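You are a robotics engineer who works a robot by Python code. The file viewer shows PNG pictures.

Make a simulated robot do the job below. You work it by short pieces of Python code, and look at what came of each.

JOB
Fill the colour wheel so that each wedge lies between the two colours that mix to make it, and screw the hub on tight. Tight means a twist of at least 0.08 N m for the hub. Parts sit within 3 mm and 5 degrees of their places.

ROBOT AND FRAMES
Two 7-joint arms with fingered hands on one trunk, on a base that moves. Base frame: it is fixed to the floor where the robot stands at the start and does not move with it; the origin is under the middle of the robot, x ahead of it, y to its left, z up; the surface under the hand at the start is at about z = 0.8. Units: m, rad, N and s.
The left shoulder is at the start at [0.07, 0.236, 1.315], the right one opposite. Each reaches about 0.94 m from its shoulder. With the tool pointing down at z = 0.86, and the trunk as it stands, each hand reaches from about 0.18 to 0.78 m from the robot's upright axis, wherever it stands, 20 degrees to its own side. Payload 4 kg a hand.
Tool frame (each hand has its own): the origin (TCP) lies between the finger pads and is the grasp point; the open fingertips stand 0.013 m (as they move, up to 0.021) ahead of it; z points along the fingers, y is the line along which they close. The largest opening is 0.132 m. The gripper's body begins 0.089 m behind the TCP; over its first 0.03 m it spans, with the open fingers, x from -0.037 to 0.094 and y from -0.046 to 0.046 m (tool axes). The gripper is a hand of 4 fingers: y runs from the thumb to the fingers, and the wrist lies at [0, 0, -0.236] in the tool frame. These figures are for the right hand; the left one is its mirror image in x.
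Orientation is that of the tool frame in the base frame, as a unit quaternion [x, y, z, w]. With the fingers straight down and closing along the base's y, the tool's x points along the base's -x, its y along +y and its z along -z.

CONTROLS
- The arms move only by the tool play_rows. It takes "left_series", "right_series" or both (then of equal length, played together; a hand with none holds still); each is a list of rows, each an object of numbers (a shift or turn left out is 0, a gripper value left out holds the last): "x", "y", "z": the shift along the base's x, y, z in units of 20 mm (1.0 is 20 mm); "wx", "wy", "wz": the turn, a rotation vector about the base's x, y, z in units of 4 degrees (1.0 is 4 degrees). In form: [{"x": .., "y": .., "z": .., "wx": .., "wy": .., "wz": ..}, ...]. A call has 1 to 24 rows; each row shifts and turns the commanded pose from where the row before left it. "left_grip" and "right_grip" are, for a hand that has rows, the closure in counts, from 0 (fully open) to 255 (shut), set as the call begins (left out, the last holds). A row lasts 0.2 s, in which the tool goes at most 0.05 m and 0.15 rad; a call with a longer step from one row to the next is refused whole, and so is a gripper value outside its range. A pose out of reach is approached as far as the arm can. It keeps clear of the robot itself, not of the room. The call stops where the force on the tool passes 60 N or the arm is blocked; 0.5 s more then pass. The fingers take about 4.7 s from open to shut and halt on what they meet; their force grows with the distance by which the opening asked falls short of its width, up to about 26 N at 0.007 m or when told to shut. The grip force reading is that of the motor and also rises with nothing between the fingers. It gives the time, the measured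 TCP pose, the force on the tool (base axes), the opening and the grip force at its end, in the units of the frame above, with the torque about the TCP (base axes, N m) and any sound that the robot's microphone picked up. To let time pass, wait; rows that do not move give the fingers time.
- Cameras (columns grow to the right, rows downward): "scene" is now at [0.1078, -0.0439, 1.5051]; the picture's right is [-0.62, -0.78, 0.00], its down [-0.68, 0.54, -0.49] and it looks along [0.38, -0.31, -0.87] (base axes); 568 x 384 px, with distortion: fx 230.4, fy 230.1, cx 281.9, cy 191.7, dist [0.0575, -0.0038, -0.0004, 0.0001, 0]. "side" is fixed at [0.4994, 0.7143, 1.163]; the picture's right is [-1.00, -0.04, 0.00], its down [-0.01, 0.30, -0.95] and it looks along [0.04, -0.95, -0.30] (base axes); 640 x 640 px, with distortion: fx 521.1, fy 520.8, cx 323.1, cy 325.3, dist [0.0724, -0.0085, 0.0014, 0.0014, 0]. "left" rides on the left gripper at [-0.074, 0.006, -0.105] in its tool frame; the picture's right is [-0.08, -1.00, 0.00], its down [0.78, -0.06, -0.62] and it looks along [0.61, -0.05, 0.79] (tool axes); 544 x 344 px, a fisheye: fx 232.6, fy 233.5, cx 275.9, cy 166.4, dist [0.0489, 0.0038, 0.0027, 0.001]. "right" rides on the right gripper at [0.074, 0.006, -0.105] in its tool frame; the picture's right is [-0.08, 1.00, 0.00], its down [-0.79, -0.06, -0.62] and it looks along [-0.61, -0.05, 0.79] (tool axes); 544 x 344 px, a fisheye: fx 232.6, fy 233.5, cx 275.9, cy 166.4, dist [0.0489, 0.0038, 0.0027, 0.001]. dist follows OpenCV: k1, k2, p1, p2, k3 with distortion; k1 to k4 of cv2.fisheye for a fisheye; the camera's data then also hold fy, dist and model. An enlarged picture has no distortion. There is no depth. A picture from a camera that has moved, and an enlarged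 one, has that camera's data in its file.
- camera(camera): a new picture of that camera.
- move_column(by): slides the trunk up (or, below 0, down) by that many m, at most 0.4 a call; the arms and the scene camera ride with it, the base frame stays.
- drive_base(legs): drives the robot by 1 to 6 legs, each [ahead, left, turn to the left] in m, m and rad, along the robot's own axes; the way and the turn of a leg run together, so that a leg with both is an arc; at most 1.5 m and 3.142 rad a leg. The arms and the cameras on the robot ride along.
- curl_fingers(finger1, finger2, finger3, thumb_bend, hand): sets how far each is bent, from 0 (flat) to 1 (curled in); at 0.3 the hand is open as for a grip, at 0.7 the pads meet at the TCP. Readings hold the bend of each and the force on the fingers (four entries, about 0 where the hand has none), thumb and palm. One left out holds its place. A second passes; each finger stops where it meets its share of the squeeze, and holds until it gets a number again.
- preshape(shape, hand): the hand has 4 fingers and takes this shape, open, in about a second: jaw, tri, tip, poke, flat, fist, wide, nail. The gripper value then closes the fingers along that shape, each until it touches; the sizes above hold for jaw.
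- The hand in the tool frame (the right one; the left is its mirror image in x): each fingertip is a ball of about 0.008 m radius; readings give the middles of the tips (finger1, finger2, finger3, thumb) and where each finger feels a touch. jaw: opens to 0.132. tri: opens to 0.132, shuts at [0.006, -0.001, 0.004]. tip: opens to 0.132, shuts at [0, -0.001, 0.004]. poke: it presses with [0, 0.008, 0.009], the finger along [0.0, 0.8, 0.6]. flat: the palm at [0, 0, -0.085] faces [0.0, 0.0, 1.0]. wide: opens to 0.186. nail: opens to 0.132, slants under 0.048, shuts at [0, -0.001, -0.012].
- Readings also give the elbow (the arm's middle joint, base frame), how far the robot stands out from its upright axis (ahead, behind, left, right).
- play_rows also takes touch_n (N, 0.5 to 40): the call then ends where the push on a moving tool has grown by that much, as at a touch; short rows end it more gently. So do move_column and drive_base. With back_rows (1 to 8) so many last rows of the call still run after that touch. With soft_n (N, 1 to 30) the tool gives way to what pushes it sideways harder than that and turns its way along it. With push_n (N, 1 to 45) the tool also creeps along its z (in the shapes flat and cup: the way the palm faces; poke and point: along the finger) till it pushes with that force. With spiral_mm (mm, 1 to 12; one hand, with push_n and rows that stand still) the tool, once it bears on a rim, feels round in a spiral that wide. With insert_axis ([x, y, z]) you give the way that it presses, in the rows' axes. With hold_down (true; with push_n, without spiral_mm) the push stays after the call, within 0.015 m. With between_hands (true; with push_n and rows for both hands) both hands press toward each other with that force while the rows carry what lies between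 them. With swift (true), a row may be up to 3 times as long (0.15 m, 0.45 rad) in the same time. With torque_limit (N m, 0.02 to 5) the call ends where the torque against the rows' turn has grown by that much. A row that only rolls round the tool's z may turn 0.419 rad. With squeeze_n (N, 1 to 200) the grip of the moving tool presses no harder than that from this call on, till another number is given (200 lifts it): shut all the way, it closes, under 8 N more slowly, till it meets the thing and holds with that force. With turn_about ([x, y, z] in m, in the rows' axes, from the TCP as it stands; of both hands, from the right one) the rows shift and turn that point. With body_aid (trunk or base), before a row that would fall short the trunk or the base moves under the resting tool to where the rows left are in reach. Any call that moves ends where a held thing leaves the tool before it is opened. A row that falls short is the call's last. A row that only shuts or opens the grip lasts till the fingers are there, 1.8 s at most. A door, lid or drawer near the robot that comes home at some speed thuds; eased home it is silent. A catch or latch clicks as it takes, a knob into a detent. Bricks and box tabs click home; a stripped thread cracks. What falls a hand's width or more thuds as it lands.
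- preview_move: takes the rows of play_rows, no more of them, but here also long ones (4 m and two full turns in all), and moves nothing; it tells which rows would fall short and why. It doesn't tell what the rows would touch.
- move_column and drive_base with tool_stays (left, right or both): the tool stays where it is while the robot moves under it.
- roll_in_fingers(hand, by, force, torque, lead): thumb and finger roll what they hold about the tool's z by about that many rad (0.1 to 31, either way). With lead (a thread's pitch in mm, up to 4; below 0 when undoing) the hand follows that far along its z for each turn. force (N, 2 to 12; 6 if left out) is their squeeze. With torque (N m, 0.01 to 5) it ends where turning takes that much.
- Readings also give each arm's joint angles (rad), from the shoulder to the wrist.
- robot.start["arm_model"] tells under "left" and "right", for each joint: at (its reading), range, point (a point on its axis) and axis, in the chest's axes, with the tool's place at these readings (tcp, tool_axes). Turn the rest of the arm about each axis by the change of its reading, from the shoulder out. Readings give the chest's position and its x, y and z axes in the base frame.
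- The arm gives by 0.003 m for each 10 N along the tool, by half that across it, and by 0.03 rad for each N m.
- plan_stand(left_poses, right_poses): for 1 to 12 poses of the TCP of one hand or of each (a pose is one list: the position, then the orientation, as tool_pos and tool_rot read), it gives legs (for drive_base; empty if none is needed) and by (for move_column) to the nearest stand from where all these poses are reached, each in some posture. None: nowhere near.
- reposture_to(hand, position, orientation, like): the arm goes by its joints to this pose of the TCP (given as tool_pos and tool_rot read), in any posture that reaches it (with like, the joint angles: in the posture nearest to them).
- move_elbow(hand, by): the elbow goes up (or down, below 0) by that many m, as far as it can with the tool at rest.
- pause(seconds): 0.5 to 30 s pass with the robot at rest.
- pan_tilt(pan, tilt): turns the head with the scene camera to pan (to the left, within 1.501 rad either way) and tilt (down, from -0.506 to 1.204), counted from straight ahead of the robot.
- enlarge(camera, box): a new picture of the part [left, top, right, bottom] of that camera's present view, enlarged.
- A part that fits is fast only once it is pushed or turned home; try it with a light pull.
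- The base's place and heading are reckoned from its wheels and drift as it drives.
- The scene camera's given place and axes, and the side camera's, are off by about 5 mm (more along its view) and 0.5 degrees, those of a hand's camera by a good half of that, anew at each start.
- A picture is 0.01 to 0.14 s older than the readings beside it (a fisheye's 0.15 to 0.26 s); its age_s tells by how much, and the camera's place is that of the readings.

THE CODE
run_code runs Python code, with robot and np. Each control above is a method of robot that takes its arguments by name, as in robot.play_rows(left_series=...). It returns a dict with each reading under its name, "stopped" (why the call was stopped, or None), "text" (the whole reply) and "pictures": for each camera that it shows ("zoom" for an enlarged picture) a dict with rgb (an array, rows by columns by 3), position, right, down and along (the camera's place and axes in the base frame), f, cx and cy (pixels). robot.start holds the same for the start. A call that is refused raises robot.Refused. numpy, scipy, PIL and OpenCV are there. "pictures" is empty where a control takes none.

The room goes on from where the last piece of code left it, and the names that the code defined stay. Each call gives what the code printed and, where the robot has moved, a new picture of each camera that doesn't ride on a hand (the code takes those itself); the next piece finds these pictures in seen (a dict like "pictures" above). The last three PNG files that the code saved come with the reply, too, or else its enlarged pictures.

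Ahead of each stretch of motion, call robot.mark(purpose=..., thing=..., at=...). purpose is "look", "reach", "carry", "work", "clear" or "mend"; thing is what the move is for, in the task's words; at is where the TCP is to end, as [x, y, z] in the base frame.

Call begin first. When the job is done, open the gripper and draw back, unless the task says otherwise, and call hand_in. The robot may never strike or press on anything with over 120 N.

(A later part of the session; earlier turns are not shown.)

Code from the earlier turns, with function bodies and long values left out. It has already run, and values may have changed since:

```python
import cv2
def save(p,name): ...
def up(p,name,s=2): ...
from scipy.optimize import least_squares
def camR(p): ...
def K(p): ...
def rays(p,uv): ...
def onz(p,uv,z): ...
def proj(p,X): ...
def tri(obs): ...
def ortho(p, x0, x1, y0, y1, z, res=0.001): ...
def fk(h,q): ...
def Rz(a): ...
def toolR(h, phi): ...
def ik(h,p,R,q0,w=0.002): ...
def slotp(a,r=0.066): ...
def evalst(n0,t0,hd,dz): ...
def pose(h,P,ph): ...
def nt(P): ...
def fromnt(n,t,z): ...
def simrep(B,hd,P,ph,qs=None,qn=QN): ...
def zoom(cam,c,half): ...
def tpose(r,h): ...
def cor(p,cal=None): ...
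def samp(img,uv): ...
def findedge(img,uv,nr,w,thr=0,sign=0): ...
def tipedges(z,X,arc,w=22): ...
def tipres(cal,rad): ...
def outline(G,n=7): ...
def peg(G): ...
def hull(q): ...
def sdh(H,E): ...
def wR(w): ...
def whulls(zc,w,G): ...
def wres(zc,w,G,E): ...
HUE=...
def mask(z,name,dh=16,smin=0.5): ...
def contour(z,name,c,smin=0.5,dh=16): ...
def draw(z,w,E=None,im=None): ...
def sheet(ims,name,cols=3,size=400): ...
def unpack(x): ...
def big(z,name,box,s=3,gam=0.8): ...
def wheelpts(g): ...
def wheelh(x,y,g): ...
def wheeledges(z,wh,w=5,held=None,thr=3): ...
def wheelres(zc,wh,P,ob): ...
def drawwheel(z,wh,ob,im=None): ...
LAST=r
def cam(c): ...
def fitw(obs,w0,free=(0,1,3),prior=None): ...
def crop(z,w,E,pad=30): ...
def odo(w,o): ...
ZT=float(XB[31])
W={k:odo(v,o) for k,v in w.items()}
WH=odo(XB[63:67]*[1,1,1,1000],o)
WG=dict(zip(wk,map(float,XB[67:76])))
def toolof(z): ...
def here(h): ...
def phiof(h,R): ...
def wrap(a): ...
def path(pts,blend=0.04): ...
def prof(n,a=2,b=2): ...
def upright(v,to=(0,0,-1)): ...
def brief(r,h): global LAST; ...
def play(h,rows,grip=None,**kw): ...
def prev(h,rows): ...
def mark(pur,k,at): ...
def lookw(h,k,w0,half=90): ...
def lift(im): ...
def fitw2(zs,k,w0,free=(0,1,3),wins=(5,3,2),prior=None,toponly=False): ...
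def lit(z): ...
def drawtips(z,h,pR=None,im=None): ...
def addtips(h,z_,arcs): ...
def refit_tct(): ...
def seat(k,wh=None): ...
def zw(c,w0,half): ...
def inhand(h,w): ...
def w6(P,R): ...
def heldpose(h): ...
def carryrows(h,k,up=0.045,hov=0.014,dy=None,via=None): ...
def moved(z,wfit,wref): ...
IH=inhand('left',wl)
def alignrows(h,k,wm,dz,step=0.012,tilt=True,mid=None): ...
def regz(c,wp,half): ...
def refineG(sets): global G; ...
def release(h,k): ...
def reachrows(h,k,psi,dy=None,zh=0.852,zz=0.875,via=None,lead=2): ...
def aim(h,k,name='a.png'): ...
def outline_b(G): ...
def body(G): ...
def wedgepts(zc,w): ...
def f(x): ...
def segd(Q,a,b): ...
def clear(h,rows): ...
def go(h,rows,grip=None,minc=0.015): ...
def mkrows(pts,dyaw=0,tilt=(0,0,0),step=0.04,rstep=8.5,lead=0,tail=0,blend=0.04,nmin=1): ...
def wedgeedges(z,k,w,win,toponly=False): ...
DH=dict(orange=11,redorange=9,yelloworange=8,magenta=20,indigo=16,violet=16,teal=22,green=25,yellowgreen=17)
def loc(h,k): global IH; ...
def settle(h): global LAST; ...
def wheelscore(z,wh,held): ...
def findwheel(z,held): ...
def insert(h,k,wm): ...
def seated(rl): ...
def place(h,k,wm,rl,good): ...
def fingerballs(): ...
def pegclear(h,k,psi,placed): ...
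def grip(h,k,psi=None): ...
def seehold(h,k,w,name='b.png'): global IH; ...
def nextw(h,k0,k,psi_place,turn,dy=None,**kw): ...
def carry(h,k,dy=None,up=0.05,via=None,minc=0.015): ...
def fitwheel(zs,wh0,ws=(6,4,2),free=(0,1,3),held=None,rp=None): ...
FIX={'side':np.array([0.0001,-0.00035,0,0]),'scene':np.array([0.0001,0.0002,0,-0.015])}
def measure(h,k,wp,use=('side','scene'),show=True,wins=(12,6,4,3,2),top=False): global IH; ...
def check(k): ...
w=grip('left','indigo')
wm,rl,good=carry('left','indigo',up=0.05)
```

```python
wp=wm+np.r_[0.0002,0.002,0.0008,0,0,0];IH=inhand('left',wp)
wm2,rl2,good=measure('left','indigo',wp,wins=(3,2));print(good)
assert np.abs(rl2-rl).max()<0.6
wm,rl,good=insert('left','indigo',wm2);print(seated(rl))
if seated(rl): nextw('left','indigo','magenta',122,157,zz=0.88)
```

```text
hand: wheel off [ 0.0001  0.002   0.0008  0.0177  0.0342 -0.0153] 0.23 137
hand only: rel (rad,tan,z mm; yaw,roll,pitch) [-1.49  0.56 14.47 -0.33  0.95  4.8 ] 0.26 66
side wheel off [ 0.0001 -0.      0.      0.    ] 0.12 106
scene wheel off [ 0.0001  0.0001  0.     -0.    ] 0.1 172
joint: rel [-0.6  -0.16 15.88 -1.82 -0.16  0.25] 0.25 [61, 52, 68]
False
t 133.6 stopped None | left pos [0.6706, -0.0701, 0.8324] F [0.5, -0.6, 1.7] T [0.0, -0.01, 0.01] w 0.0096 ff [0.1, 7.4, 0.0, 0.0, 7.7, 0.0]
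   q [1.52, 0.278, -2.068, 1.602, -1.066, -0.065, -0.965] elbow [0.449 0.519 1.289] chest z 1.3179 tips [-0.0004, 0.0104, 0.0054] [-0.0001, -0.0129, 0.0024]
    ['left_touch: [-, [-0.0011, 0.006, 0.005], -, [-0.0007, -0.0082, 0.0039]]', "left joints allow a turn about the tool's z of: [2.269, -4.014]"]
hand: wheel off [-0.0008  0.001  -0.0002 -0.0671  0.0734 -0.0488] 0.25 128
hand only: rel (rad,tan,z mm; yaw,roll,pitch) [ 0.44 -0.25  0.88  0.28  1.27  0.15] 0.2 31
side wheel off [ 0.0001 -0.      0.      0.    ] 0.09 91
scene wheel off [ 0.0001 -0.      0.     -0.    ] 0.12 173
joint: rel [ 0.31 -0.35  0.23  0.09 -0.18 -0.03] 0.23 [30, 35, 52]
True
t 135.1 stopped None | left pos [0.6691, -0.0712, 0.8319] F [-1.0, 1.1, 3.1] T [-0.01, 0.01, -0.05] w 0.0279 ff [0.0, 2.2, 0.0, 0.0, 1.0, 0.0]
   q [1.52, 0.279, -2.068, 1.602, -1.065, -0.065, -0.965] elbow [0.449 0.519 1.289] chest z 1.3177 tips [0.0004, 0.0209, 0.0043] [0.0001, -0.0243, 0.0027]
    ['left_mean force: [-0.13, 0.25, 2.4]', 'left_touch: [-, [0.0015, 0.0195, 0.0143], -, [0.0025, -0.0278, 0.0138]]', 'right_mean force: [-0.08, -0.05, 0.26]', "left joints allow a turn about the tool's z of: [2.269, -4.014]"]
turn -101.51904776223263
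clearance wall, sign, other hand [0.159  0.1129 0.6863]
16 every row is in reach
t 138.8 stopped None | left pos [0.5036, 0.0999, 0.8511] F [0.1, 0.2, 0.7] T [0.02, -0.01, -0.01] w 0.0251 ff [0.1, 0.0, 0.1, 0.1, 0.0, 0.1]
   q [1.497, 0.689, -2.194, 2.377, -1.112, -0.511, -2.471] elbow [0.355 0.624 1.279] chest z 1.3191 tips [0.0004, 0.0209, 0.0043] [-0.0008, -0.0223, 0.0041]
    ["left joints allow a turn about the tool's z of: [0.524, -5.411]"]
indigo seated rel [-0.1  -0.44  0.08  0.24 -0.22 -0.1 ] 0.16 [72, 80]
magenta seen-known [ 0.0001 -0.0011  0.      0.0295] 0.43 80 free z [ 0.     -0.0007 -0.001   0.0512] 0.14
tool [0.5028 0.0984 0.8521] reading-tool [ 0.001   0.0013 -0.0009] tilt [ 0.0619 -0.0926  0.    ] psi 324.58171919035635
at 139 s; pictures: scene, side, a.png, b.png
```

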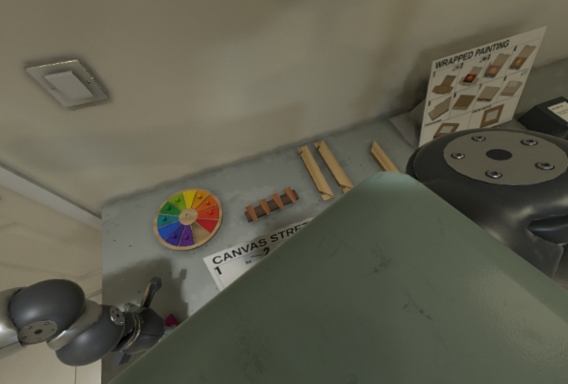

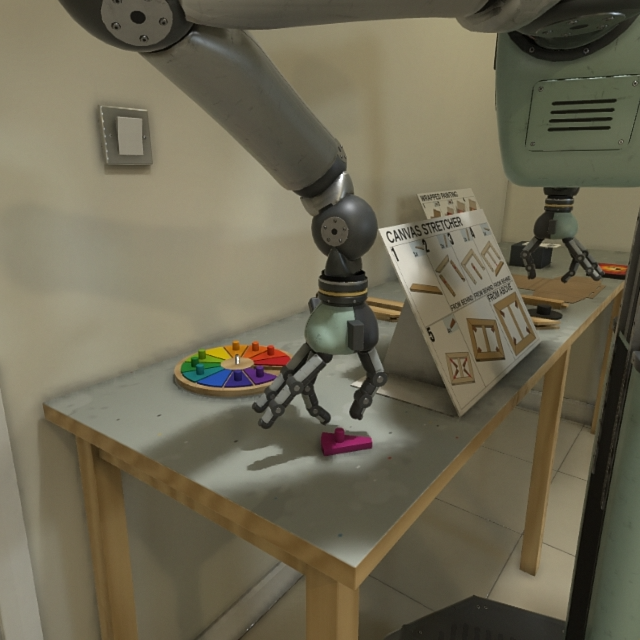

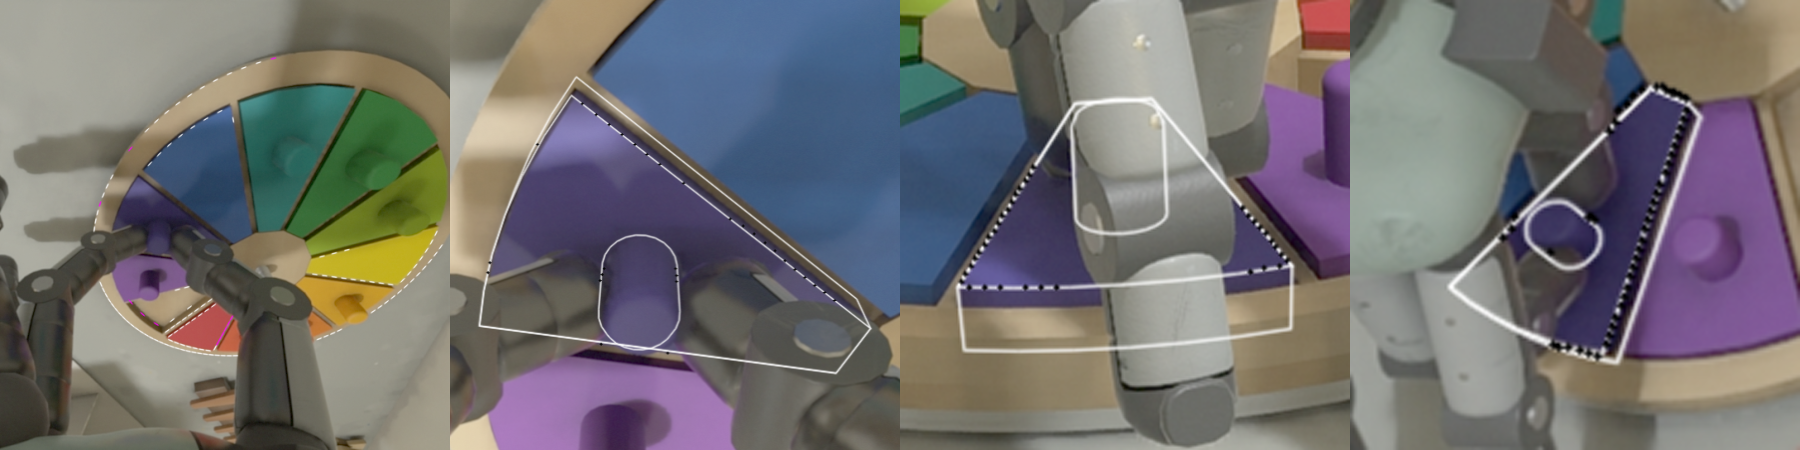

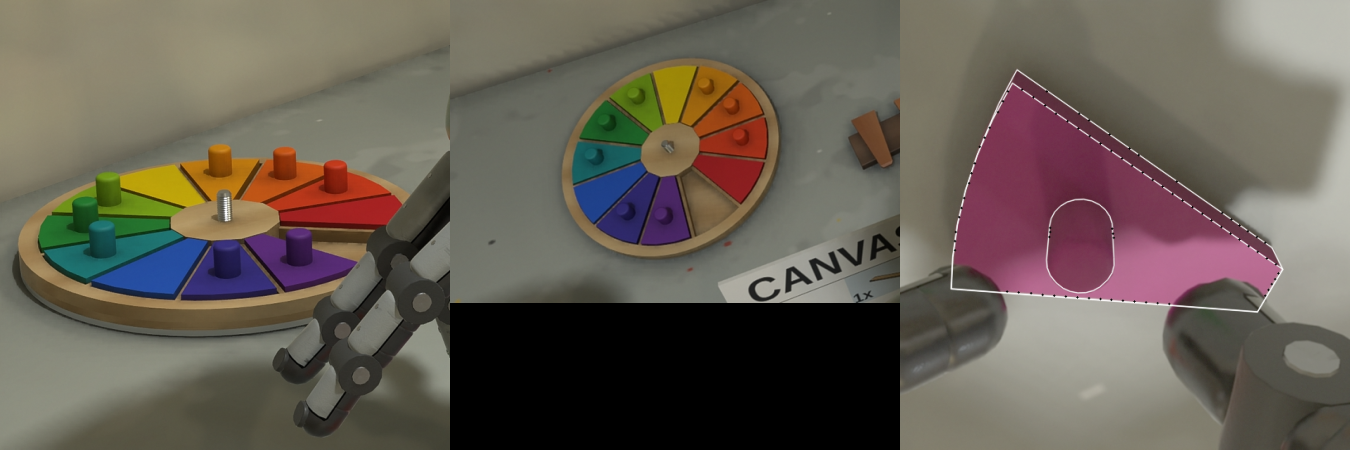

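```python
HUE['magenta']=331;DH['magenta']=21;GH=0.0263
w=grip('left','magenta');seehold('left','magenta',w)
wm,rl,good=carry('left','magenta',157,up=0.05);print(good)
```

```text
magenta seen-known [ 0.     -0.0007 -0.001   0.056 ] 0.17 95
descend [  0.7531   1.7387 -26.1103]
t 140.6 stopped None | left pos [0.5046, 0.1014, 0.8248] F [0.4, -0.1, -0.1] T [-0.01, -0.02, 0.0] w 0.0238 ff [0.0, 0.0, 0.1, 0.0, 0.1, 0.0]
   q [1.435, 0.693, -2.211, 2.311, -1.058, -0.555, -2.553] elbow [0.349 0.628 1.262] chest z 1.3191 tips [0.0001, 0.0195, 0.0055] [-0.0006, -0.0204, 0.0046]
    ["left joints allow a turn about the tool's z of: [0.524, -5.585]"]
t 142.1 stopped None | left pos [0.5048, 0.1014, 0.825] F [0.5, -0.2, 0.3] T [0.0, 0.01, 0.01] w 0.0104 ff [0.0, 6.4, 0.0, 0.0, 6.9, 0.0]
   q [1.435, 0.695, -2.211, 2.311, -1.058, -0.557, -2.552] elbow [0.349 0.628 1.262] chest z 1.3191 tips [0.0003, 0.0126, 0.0051] [0.0004, -0.0126, 0.0036]
    ['left_mean force: [-0.14, -0.03, -0.08]', 'left_touch: [-, [-0.0008, 0.007, 0.0043], -, [-0.0009, -0.0073, 0.0041]]', 'right_mean force: [0.22, -0.16, -0.03]', "left joints allow a turn about the tool's z of: [0.524, -5.585]"]
held: moved [ 0.0014  0.0001 -0.      0.3176  1.2188  1.8036] 0.13 64 in hand [-0.0004  0.001   0.0263]
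turn 157.00142185645439
clearance wall, sign, other hand [0.1726 0.0675 0.595 ]
22 every row is in reach
t 147.0 stopped None | left pos [0.6181, -0.1189, 0.8464] F [0.7, 0.1, -0.9] T [-0.01, -0.01, -0.01] w 0.0095 ff [0.0, 6.5, 0.0, 0.0, 6.9, 0.1]
   q [1.389, 0.199, -1.843, 1.613, -1.269, -0.192, 0.089] elbow [0.46  0.49  1.246] chest z 1.3184 tips [-0.0003, 0.0124, 0.0051] [0.0004, -0.0126, 0.0036]
    ['left_touch: [-, [-0.0006, 0.0076, 0.0044], -, [-0.0016, -0.0072, 0.0043]]', "left joints allow a turn about the tool's z of: [3.491, -2.967]"]
hand: wheel off [-0.0001  0.0019 -0.0001  0.1198  0.0329  0.1486] 0.16 119
hand only: rel (rad,tan,z mm; yaw,roll,pitch) [-1.06 -1.39 13.09 -0.84  0.2   2.05] 0.16 70
side wheel off [ 0.     -0.0001  0.      0.    ] 0.14 112
scene wheel off [-0.     -0.0001  0.     -0.    ] 0.11 114
joint: rel [-0.84 -1.86 14.19 -1.35 -0.32  0.67] 0.28 [69, 107, 15]
False
at 147 s; pictures: scene, side, c.png, b.png, a.png
```

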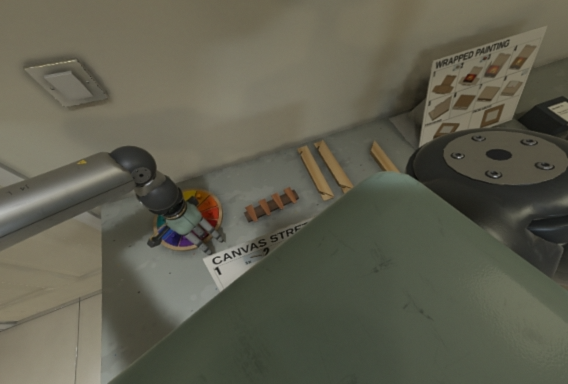

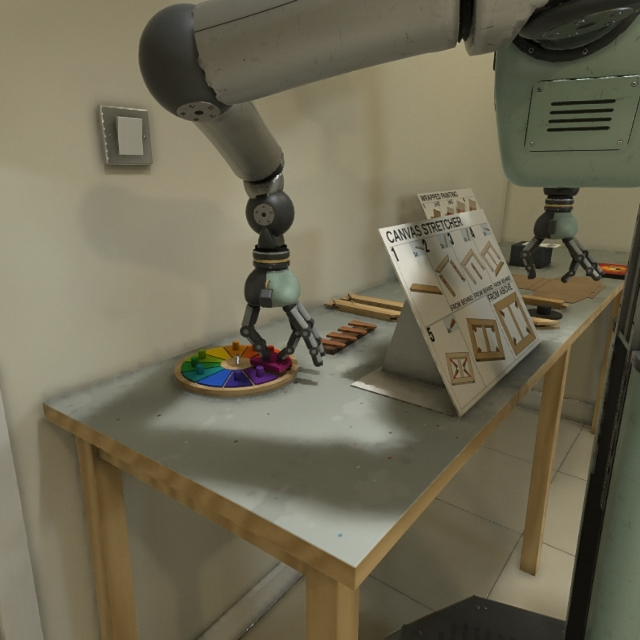

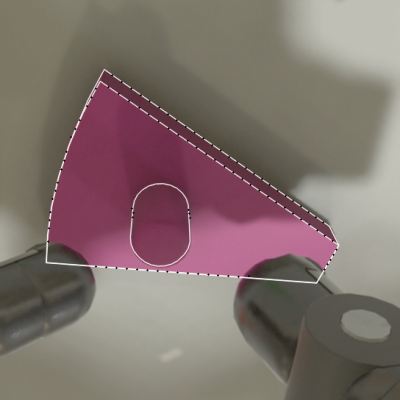

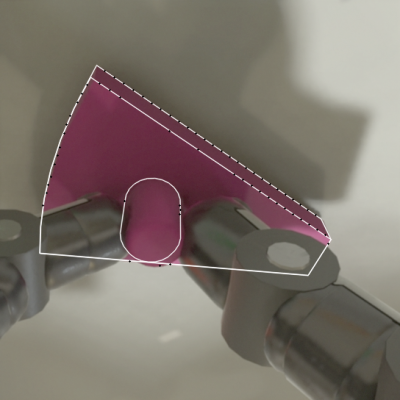

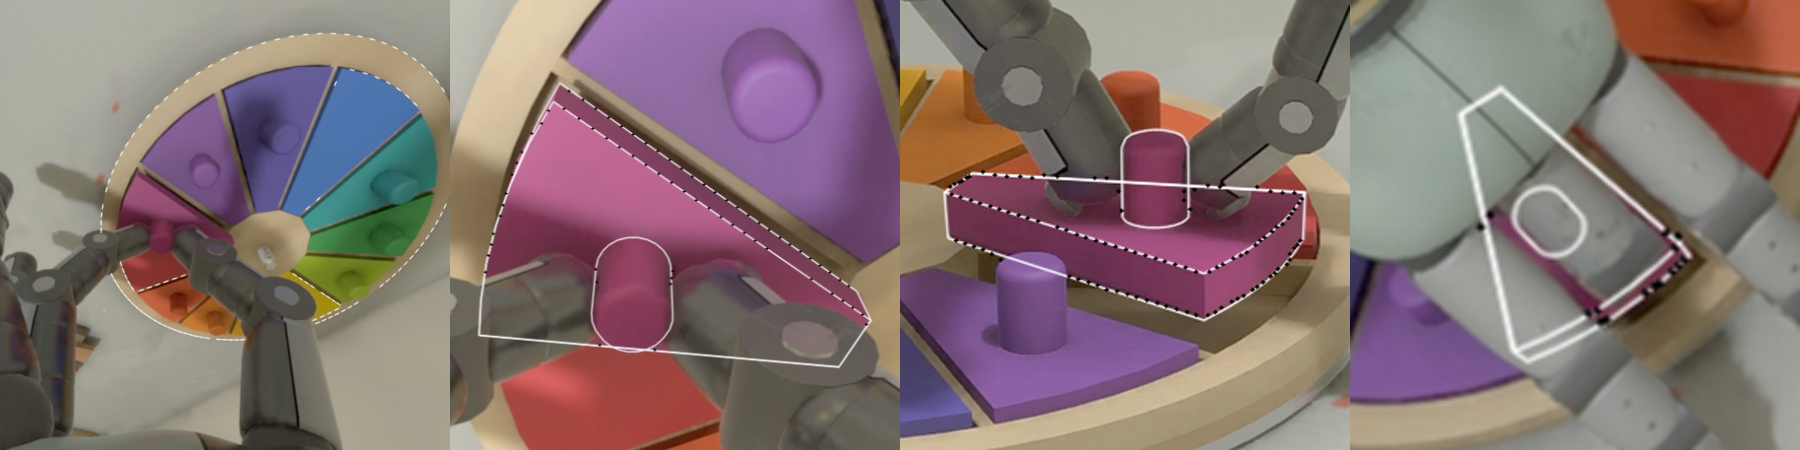

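```python
IH=inhand('left',wm+np.r_[-0.0001,0.0019,-0.0001,0,0,0])
wm,rl,good=insert('left','magenta',wm);print(seated(rl))
if seated(rl):
    release('left','magenta');p,R=here('left');tg=fromnt(0.62,0.55,0.93)
    mark('clear','magenta',tg);go('left',mkrows([p,np.r_[p[:2],0.89],tg],blend=0.03),190)
    for k in W: ims=check(k)
    sheet(ims,'b.png',2,700)
```

```text
t 149.1 stopped None | left pos [0.6173, -0.1213, 0.8328] F [0.6, 0.5, 2.4] T [-0.01, 0.01, 0.01] w 0.0095 ff [0.0, 6.7, 0.0, 0.0, 7.8, 0.0]
   q [1.365, 0.187, -1.854, 1.58, -1.255, -0.204, 0.093] elbow [0.457 0.483 1.24 ] chest z 1.3185 tips [-0.0003, 0.0124, 0.0051] [0.0004, -0.0126, 0.0036]
    ['left_touch: [-, [-0.0013, 0.0068, 0.0052], -, [0.0006, -0.0071, 0.0045]]', "left joints allow a turn about the tool's z of: [3.491, -2.967]"]
hand: wheel off [-0.0016  0.0021 -0.0006  0.1192  0.007   0.1414] 0.18 102
hand only: rel (rad,tan,z mm; yaw,roll,pitch) [ 0.17 -0.56  0.87  0.47 -0.58  2.02] 0.06 47
side wheel off [ 0.     -0.0001  0.      0.    ] 0.12 104
scene wheel off [ 0.0001 -0.0001  0.     -0.    ] 0.14 117
joint: rel [ 0.42 -0.04  0.18 -0.16  0.16 -0.  ] 0.2 [46, 64, 3]
True
t 150.6 stopped None | left pos [0.6171, -0.1216, 0.8325] F [-0.9, 0.2, 1.5] T [0.02, -0.02, -0.02] w 0.0267 ff [0.0, 0.4, 0.0, 0.1, 0.3, 0.1]
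   q [1.363, 0.187, -1.854, 1.58, -1.253, -0.206, 0.093] elbow [0.457 0.483 1.24 ] chest z 1.3184 tips [0.0002, 0.0183, 0.0055] [0.0007, -0.0233, 0.0032]
    ['left_mean force: [-0.18, 0.42, 1.13]', 'left_touch: [-, [0.0037, 0.0168, 0.0143], -, [0.0057, -0.0265, 0.0145]]', 'right_mean force: [0.17, 0.27, -0.16]', "left joints allow a turn about the tool's z of: [3.491, -2.967]"]
clearance wall, sign, other hand [0.1348 0.0648 0.5883]
11 every row is in reach
t 153.3 stopped None | left pos [0.824, 0.1052, 0.9294] F [-0.4, -0.6, 0.3] T [0.01, 0.0, 0.02] w 0.0337 ff [0.0, 0.0, 0.1, 0.1, 0.1, 0.2]
   q [1.702, 0.667, -2.051, 1.452, -1.189, 0.148, -0.508] elbow [0.364 0.618 1.343] chest z 1.3197 tips [0.0002, 0.0248, 0.0051] [0.0005, -0.0261, 0.0034]
    ["left joints allow a turn about the tool's z of: [2.618, -3.491]"]
indigo seated rel [-0.09 -0.45  0.07  0.21 -0.19 -0.11] 0.16 [72, 80]
teal seated rel [-0.89  0.17  0.07 -0.46  0.04  0.44] 0.17 [76, 73]
green seated rel [-0.38 -0.41 -0.11  0.04 -0.14  0.1 ] 0.18 [70, 83]
redorange seated rel [-0.38  0.39 -0.07  0.56  0.29  0.36] 0.22 [74, 81]
magenta seated rel [0.07 0.06 0.11 0.77 0.13 0.31] 0.24 [70, 82]
yelloworange seated rel [-0.67  1.02  0.51  0.08  0.57  0.06] 0.12 [69, 83]
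yellowgreen seated rel [-0.71 -0.58  0.09 -0.35 -0.27  0.38] 0.19 [68, 83]
orange seated rel [-0.55  1.26  0.66 -0.19  2.73 -0.21] 0.35 [75, 79]
violet seated rel [-0.54 -0.65  0.27  0.45 -0.11  0.42] 0.18 [74, 83]
at 153 s; pictures: scene, side, a.png, b.png
```

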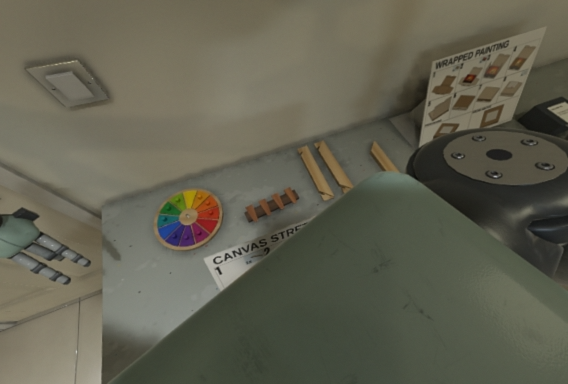

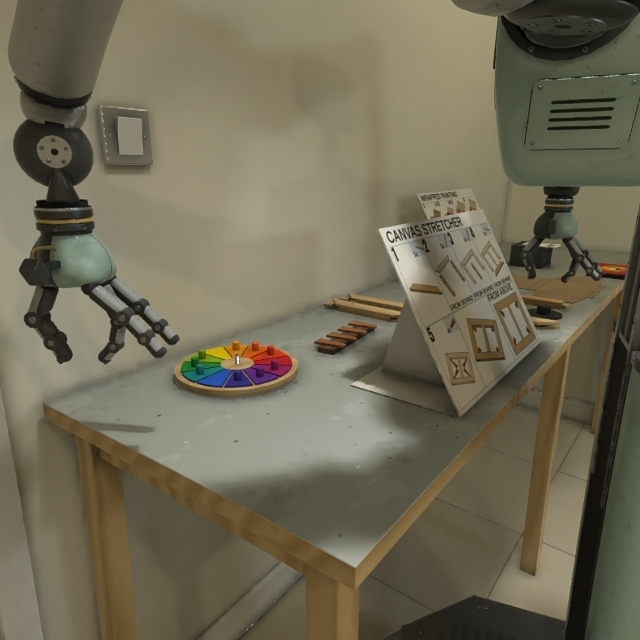

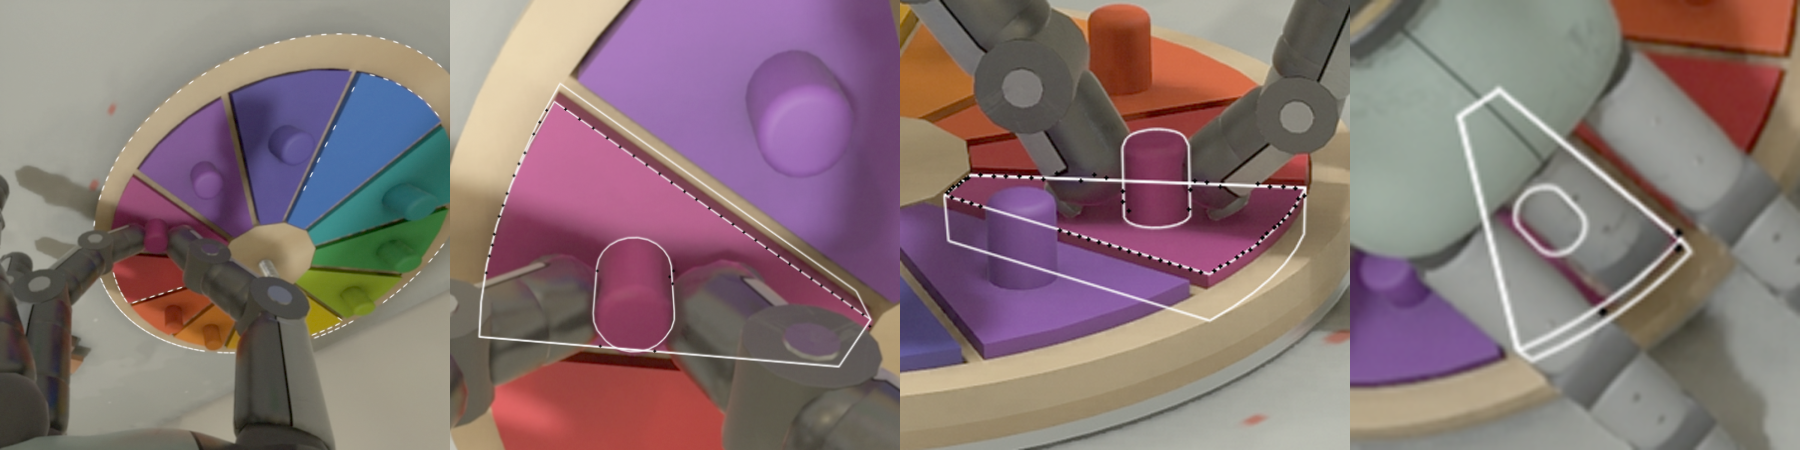

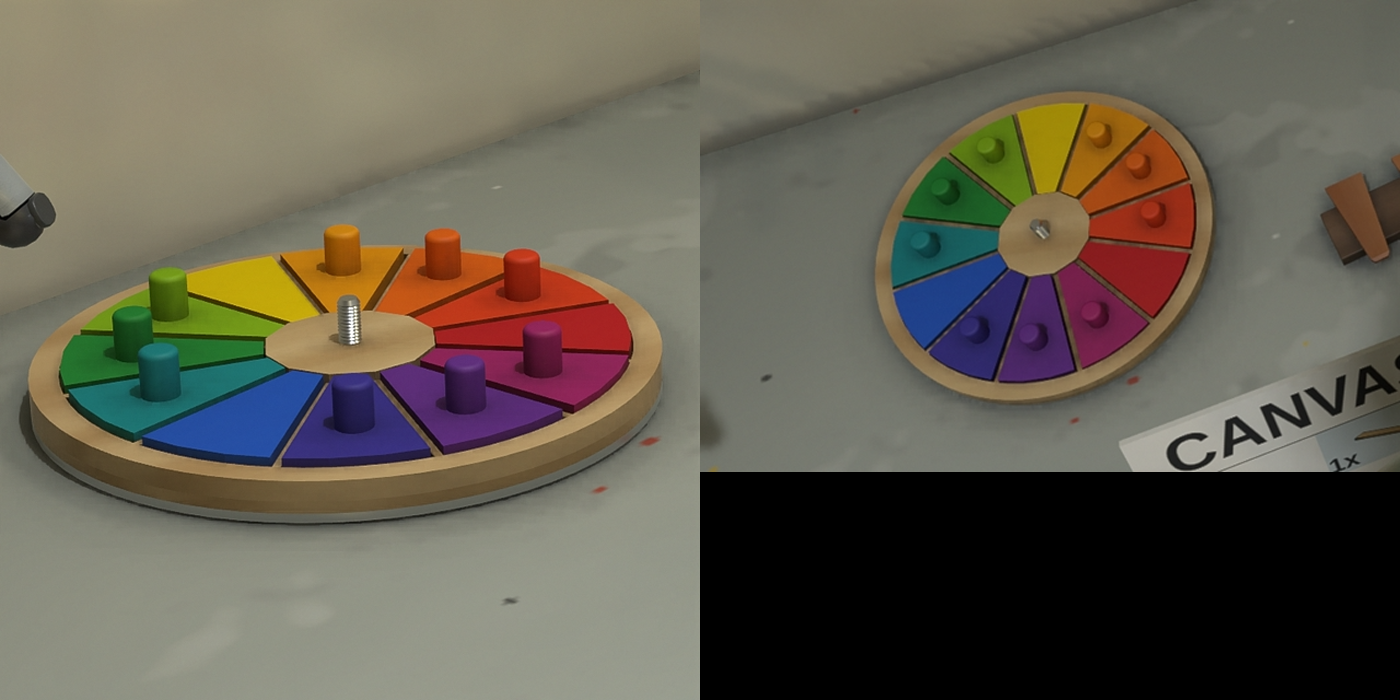

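```python
HG=dict(Rd=0.042,td=0.005,rk=0.016,hk=0.024,e=0.003)
def ring(r,z,n=48): th=np.linspace(0,2*np.pi,n,endpoint=False);return np.c_[r*np.cos(th),r*np.sin(th),np.full(n,z)]
def hubR(u): return cv2.Rodrigues(np.radians([u[3],u[4],0.]))[0]
def hubhulls(zc,u,g):
    R=hubR(u);e=g['e']
    return hull(proj(zc,np.r_[ring(g['Rd'],0,96),ring(g['Rd'],g['td'],96)]@R.T+u[:3])),hull(proj(zc,np.r_[ring(g['rk'],g['td']),ring(g['rk'],g['hk']-e),ring(g['rk']-0.3*e,g['hk']-0.3*e),ring(g['rk']-e,g['hk'])]@R.T+u[:3]))
def drawhub(z,u,E=None,gam=0.45):
    im=(255*(z['rgb']/255.)**gam).astype(np.uint8);zc=cor(z)
    for q in list(hubhulls(zc,u,HG))+[proj(zc,ring(HG['Rd'],HG['td'])@hubR(u).T+u[:3])]:
        for a in q: cv2.circle(im,(int(round(a[0])),int(round(a[1]))),0,(255,0,0),-1)
        cv2.polylines(im,[(q*16).round().astype(np.int32)],True,(255,60,60),1,cv2.LINE_AA,4)
    if E is not None:
        for a in E: cv2.circle(im,(int(round(a[0])),int(round(a[1]))),1,(0,255,0),-1)
    return im
def zh_(c,u,half): return zoom(c,proj(cor(cam(c)),u[:3]+[0,0,.01])[0],half)
U=np.r_[onz(cor(cam('right')),(549/2,186/2),0.805)[:2],0.8,0,0];print(U)
za=zh_('right',U,60);zb=zh_('side',U,54);zc_=zoom('side',proj(cor(cam('side')),WH[:3])[0],54)
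ia=drawhub(za,U);ib=drawhub(zb,U);c=proj(cor(zb),U[:3])[0];ib=cv2.getRectSubPix(ib,(260,260),tuple(map(float,c)))
c=proj(cor(zc_),WH[:3]+[0,0,.012])[0];ic=cv2.getRectSubPix(zc_['rgb'],(100,100),tuple(map(float,c)));print(zc_['f'],c,np.linalg.norm(WH[:3]-zc_['position']))
sheet([ia,ib,ic],'a.png',3,600)
```

```text
[ 0.0129 -0.5452  0.8     0.      0.    ]
3094.9 [319.3855 282.9415] 0.9437835822203665
at 153 s; pictures: a.png
```

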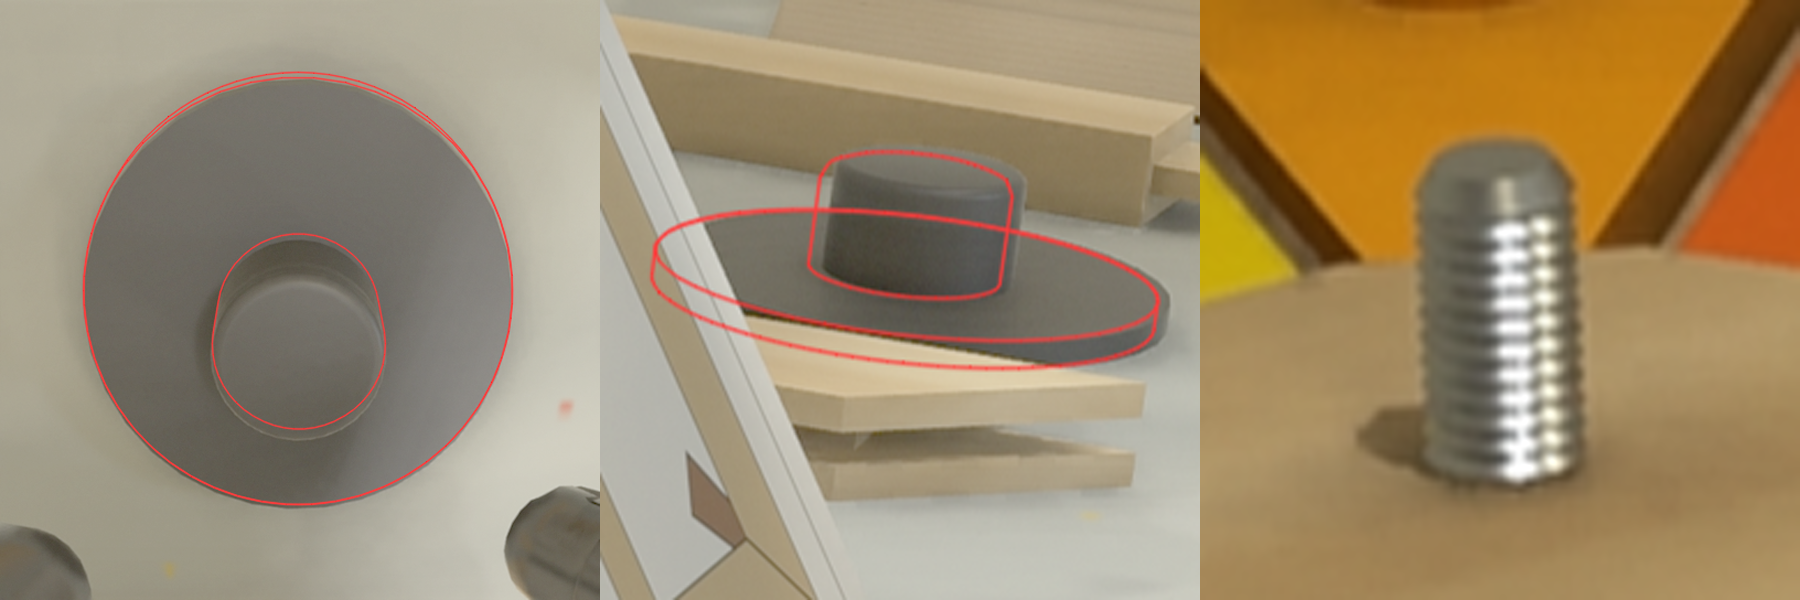

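```python
def hubres(zc,u,g,E):
    a,b=hubhulls(zc,u,g);return np.minimum(sdh(a,E),sdh(b,E))
def hubedges(z,u,win):
    zc=cor(z);a,b=hubhulls(zc,u,HG);P=[];N=[]
    for H,O in((a,b),(b,a)):
        Hc=np.r_[H,H[:1]];S=np.r_[0,np.cumsum(np.linalg.norm(np.diff(Hc,axis=0),axis=1))];s=np.linspace(0,S[-1],100 if H is a else 50,endpoint=False)
        q=np.c_[np.interp(s,S,Hc[:,0]),np.interp(s,S,Hc[:,1])];t=np.roll(q,-1,0)-np.roll(q,1,0);n=np.c_[t[:,1],-t[:,0]];n/=np.linalg.norm(n,axis=1,keepdims=True)
        m=sdh(O,q)>3;P.append(q[m]);N.append(n[m])
    P=np.vstack(P);N=np.vstack(N);im=cv2.GaussianBlur(z['rgb'].astype(np.float32),(0,0),0.8);V=im.max(2,keepdims=True);C=V-im.min(2,keepdims=True)
    E,ok=findedge(V,P,N,win,3,1)
    vi=samp(V,E-4*N)[:,0];vo=samp(V,E+4*N)[:,0];ok&=(vo>vi*1.25+4)&(samp(C,E-4*N)[:,0]<16)&(vi<75)
    return E[ok]
def fithub(zs,u0,free=(0,1,2),wins=(12,6,3),prior=None,gfree=()):
    u=np.array(u0,float);free=list(free);sc=np.array([1,1,1,1000,1000.]);zc=[cor(z) for z in zs]
    for win in wins:
        Es=[hubedges(z,u,win) for z in zs]
        def mk(x): v=u.copy();v[free]=x[:len(free)]*sc[free];return v,dict(HG,**dict(zip(gfree,x[len(free):])))
        def f(x):
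            v,g=mk(x);r=np.concatenate([hubres(z,v,g,E) for z,E in zip(zc,Es) if len(E)]);return r if prior is None else np.r_[r,((v-u0)/prior)[free]]
        s=least_squares(f,np.r_[(u/sc)[free],[HG[k] for k in gfree]],loss='cauchy',f_scale=max(0.6,win/4),x_scale=0.001);u,g=mk(s.x);HG.update({k:float(v) for k,v in g.items()})
    return u,Es,round(float(np.median(abs(s.fun))),2)
HG['hk']=0.025;HG['e']=0.002
ub,Es,e=fithub([zb],np.r_[U[:2]+[-0.002,0],ZT,0,0],(0,1),(6,3,2),gfree=('Rd','rk','hk'));print(ub,e,HG)
ua,Es,e=fithub([za],U);print(ua,e,len(Es[0]))
mark('reach','hub',ua[:3]+[0,0,0.0225])
r=robot.preshape(shape='jaw',hand='right');brief(r,'right')
p,R=here('right');ua,Es,e=fithub([zh_('right',ua,60)],ua);print(ua,e,p,upright(R[:,2]))
tg=ua[:3]+[0,0,0.048];go('right',mkrows([p,tg],0,upright(R[:,2]),nmin=13),165);settle('right')
za=zh_('right',ua,85);ua,Es,e=fithub([za],ua);p,R=here('right');print(ua,e,len(Es[0]),p,LAST['right_fingertips'])
sheet([drawhub(za,ua,Es[0]),lit(zh_('side',ua,54))['rgb']],'a.png',2,600)
```

```text
[ 0.0118 -0.5425  0.8007  0.      0.    ] 0.09 {'Rd': 0.0418854773676981, 'td': 0.005, 'rk': 0.015552707830804365, 'hk': 0.02474264350686149, 'e': 0.002}
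[ 0.0134 -0.5445  0.8006  0.      0.    ] 0.24 100
t 154.2 stopped None | right pos [0.0134, -0.5451, 0.8984] F [0.3, 0.1, 0.1] T [-0.02, 0.0, 0.01] w 0.1315 ff [0.0, 0.0, 0.0, 0.0, 0.0, 0.0]
   q [1.173, 2.496, -2.028, 2.121, -0.815, -0.054, -1.843] elbow [ 0.119 -0.395  1.41 ] chest z 1.3197 tips [-0.0002, 0.0718, 0.006] [0.0002, -0.073, 0.005]
[ 0.0135 -0.5444  0.8009  0.      0.    ] 0.25 [ 0.0145 -0.5447  0.8995] [-0.3294 -0.0686 -0.    ]
clearance wall, sign, other hand [0.4328 0.1506 0.8747]
13 every row is in reach
t 157.8 stopped None | right pos [0.0109, -0.5441, 0.8478] F [-0.2, -0.1, 0.1] T [0.0, 0.01, 0.03] w 0.0467 ff [0.0, 0.1, 0.0, 0.0, 0.0, 0.0]
   q [1.066, 2.32, -2.199, 2.049, -0.524, -0.073, -1.805] elbow [ 0.174 -0.418  1.406] chest z 1.3186 tips [-0.0005, 0.0313, 0.0048] [0.0003, -0.0328, 0.0041]
    ["right joints allow a turn about the tool's z of: [4.887, -1.396]"]
[ 0.0147 -0.5431  0.8001  0.      0.    ] 0.19 67 [ 0.0135 -0.5435  0.8481] [[0.0226, 0.0309, 0.0047], [-0.0005, 0.0313, 0.0048], [-0.0232, 0.0306, 0.0046], [0.0003, -0.0328, 0.0041]]
at 158 s; pictures: scene, side, a.png
```

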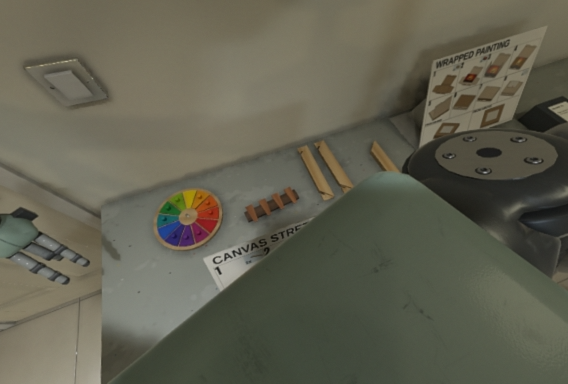

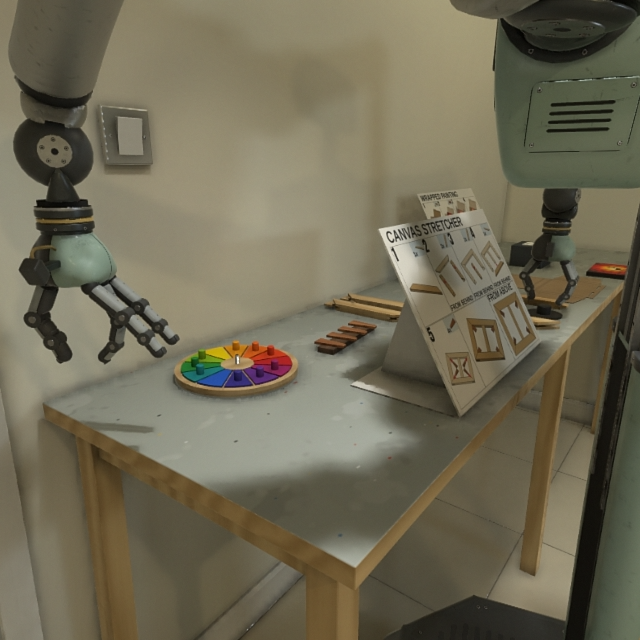

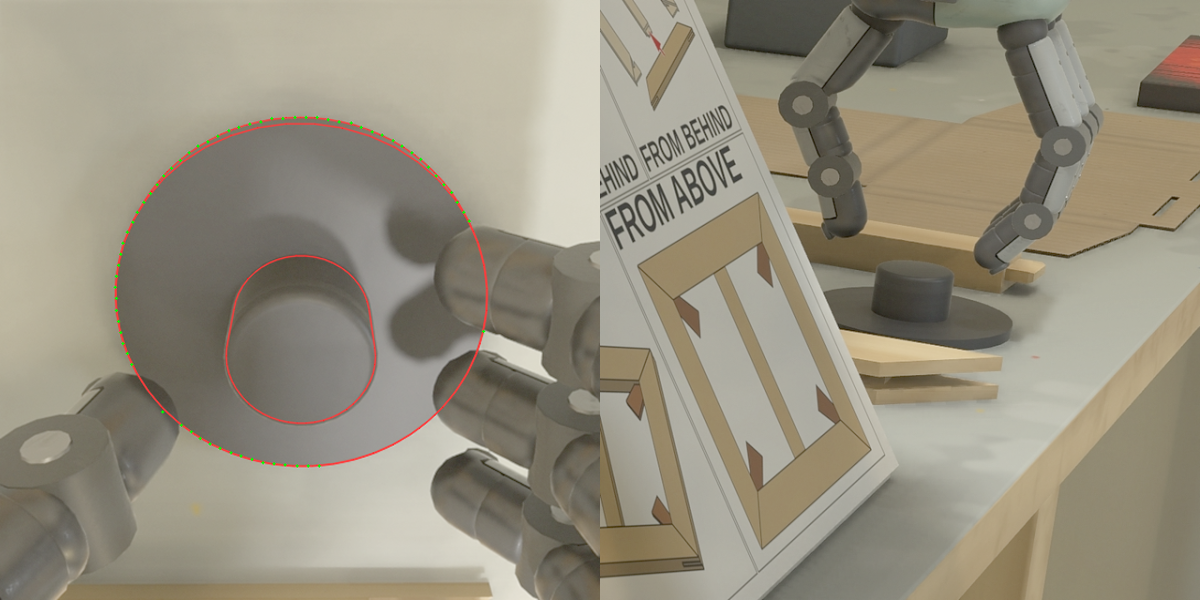

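```python
HG['rk']=0.016;HG['Rd']=0.042;HG['hk']=0.025
tg=ua[:3]+[0,0,0.0220];mark('reach','hub',tg)
play('right',mkrows([p,tg],step=0.011),170);play('right',[{}],255,squeeze_n=10)
print(LAST['right_fingertips'])
za=zh_('right',ua,100);ua,Es,e=fithub([za],ua);p,R=here('right');print(ua,e,len(Es[0]),R.T@(ua[:3]-p))
zb=zh_('side',ub,54);ub2,Eb,e=fithub([zb],ub,(0,1),(4,2));print(ub2-ub,e)
sheet([drawhub(za,ua,Es[0]),drawhub(zb,ub2,Eb[0])],'a.png',2,700)
```

```text
t 159.6 stopped None | right pos [0.0124, -0.5437, 0.8221] F [-0.8, 0.2, -0.5] T [0.01, 0.03, 0.0] w 0.0441 ff [0.0, 0.1, 0.1, 0.0, 0.0, 0.0]
   q [1.133, 2.265, -2.29, 1.998, -0.485, -0.099, -1.81] elbow [ 0.184 -0.428  1.386] chest z 1.319 tips [0.0004, 0.0303, 0.0038] [-0.0001, -0.0315, 0.0025]
    ["right joints allow a turn about the tool's z of: [4.887, -1.396]"]
t 162.1 stopped None | right pos [0.0127, -0.5437, 0.8221] F [0.5, 0.2, -0.2] T [-0.01, 0.04, 0.0] w 0.0179 ff [0.3, 5.3, 0.6, 0.0, 6.4, 0.0]
   q [1.131, 2.265, -2.288, 1.998, -0.485, -0.099, -1.81] elbow [ 0.184 -0.428  1.386] chest z 1.3189 tips [-0.0001, 0.0227, 0.0051] [-0.0001, -0.0217, 0.0033]
    ['left_mean force: [-0.04, -0.11, 0.02]', 'right_mean force: [-0.19, 0.15, 0.15]', 'right_touch: [[0.0157, 0.0021, 0.0038], [0.001, 0.0186, 0.0052], [-0.0161, 0.0027, 0.0024], [-0.0008, -0.0133, 0.0027]]', "right joints allow a turn about the tool's z of: [4.887, -1.396]"]
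[[0.0229, 0.0038, 0.0041], [-0.0001, 0.0227, 0.0051], [-0.0228, 0.0031, 0.0028], [-0.0001, -0.0217, 0.0033]]
[ 0.0138 -0.5423  0.8009  0.      0.    ] 0.29 66 [0.0003 0.0017 0.0213]
[-0.0012  0.0001  0.      0.      0.    ] 0.4
at 162 s; pictures: scene, side, a.png
```

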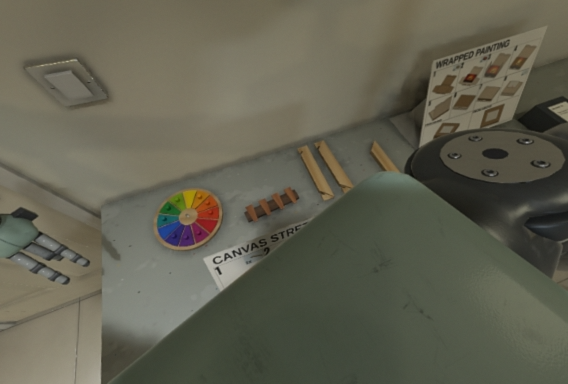

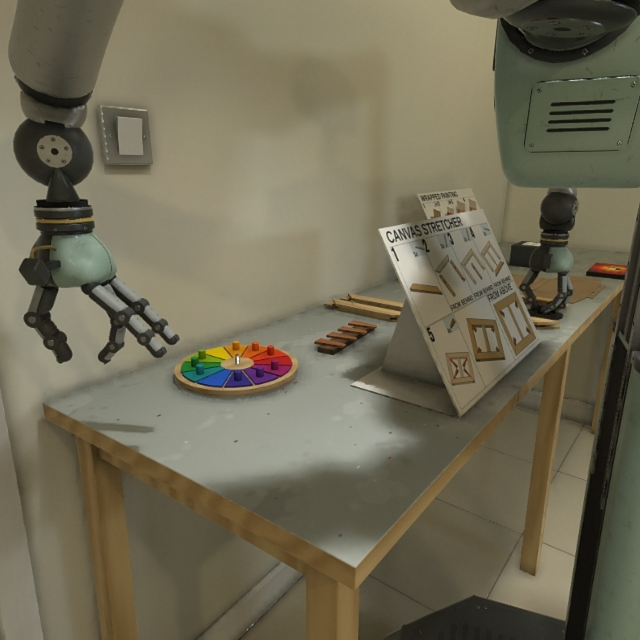

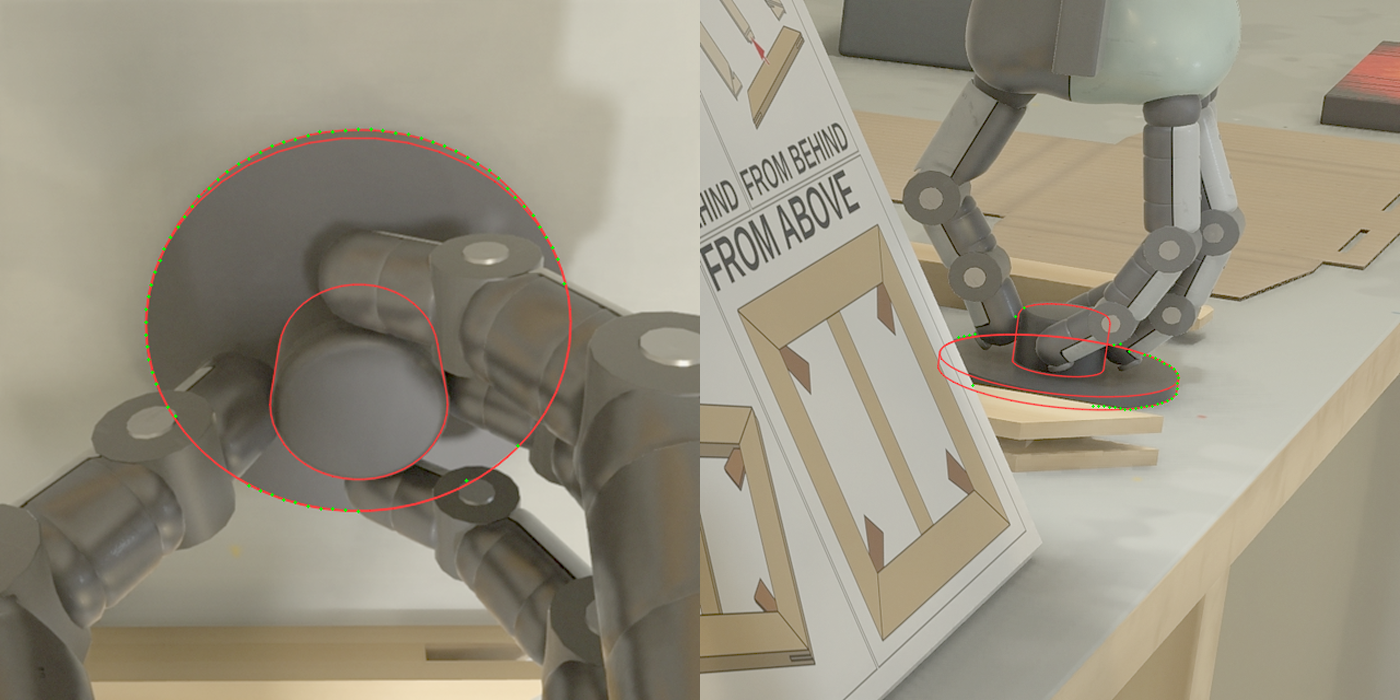

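```python
p,R=here('right');IHH=(R.T@(ua[:3]-p),R.T@hubR(ua))
def hubheld():
    p,R=here('right');n=(R@IHH[1])[:,2];return np.r_[p+R@IHH[0],np.degrees(np.cross([0,0,1],n))[:2]]
d=148;tg=np.r_[WH[:2],0.840]-Rz(d)@(ua[:3]-p)
rows=mkrows([p,np.r_[p[:2],0.885],fromnt(0.62,-0.36,0.89),fromnt(0.63,0.1,0.89),np.r_[tg[:2],0.888],tg],d,step=0.045,lead=2,blend=0.1)
mark('carry','hub',tg);go('right',rows);settle('right')
def measurehub(show=True,name='a.png',hand=True,u0=None):
    global IHH
    up_=hubheld();zs=[];rel=lambda u:np.r_[(u[:3]-WH[:3]-[0,0,WG['bh']])*1000,u[3:]].round(2);ims=[]
    if hand:
        zh=zh_('right',up_,100);u1,Es,e1=fithub([zh],up_,range(5),(10,5,3,2),prior=np.array([.001,.001,.001,1,1]))
        zwide=zoom('right',proj(cor(cam('right')),WH[:3])[0],170)
        wh,wo,e=findwheel(zwide,None);wh,wo,e=fitwheel([zwide],np.r_[wh,0,0],(3,2),range(6),rp=0.1)
        M=wR(WH)@wR(wh).T;u2=np.r_[M@(u1[:3]-wh[:3])+WH[:3],np.degrees(np.cross([0,0,1],(M@hubR(u1))[:,2]))[:2]]
        p,R=here('right');print('hand: wheel off',wh-np.r_[WH,0,0],round(e,2),len(wo[0][0]),'| hub',rel(u2),e1,'| tcp rel',(M@(p-wh[:3])*1000).round(1),'tilt',upright((M@R)[:,2])[:2].round(2),'in hand',(R.T@(u1[:3]-p)*1000).round(1))
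        zs.append(moved(zh,wh,WH));ims.append(drawwheel(lit(zwide),wh,wo[0]))
    else: u2=u0
    for c in('side','scene'):
        z=zoom(c,proj(cor(cam(c)),WH[:3])[0],66 if c=='side' else 47);v,o_,e=fitwheel([z],WH+FIX[c],(4,3,2),(0,1,3) if c=='side' else (0,1));print(c,'wheel off',v-WH-FIX[c],round(e,2),len(o_[0][0]));zs.append(moved(z,v,WH))
    u3,Es,e=fithub(zs,u2,range(5),(6,3,2),prior=np.array([.003,.003,.003,3,3]));print('joint hub (mm over boss; tilt)',rel(u3),e,[len(E) for E in Es])
    if show: sheet(ims+[drawhub(z,u3,E,0.55) for z,E in zip(zs,Es)],name,4,480)
    return u3
u=measurehub()
```

```text
clearance wall, sign, other hand [0.0505 0.1216 0.1418]
24 every row is in reach
t 168.2 stopped None | right pos [0.6821, -0.1433, 0.8609] F [0.0, 0.1, 0.6] T [0.02, 0.0, 0.01] w 0.0147 ff [0.5, 7.9, 0.6, 0.0, 7.8, 0.0]
   q [1.503, 0.089, -1.941, 1.375, -1.189, 0.0, -2.649] elbow [0.619 0.003 1.284] chest z 1.3179 tips [-0.001, 0.0232, 0.006] [0.0005, -0.0212, 0.0028]
    ['right_touch: [[0.0154, 0.0002, 0.0036], [0.001, 0.0178, 0.0057], [-0.016, 0.0027, 0.004], [0.0004, -0.0141, 0.0029]]', "right joints allow a turn about the tool's z of: [5.76, -0.698]"]
hand: wheel off [-0.0008  0.0029  0.001  -0.0145  0.0163 -0.0432] 0.16 93 | hub [-3.61 -3.24 22.68  0.72 -2.25] 0.28 | tcp rel [-4.6 -1.3 46.6] tilt [ 0.05 -0.07] in hand [-0.1  2.2 20.5]
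side wheel off [ 0.0001 -0.0001  0.      0.0317] 0.1 144
scene wheel off [ 0.0001 -0.0001  0.     -0.    ] 0.12 148
joint hub (mm over boss; tilt) [-3.04 -2.78 21.35  0.78  0.77] 0.54 [30, 60, 50]
at 169 s; pictures: scene, side, a.png
```

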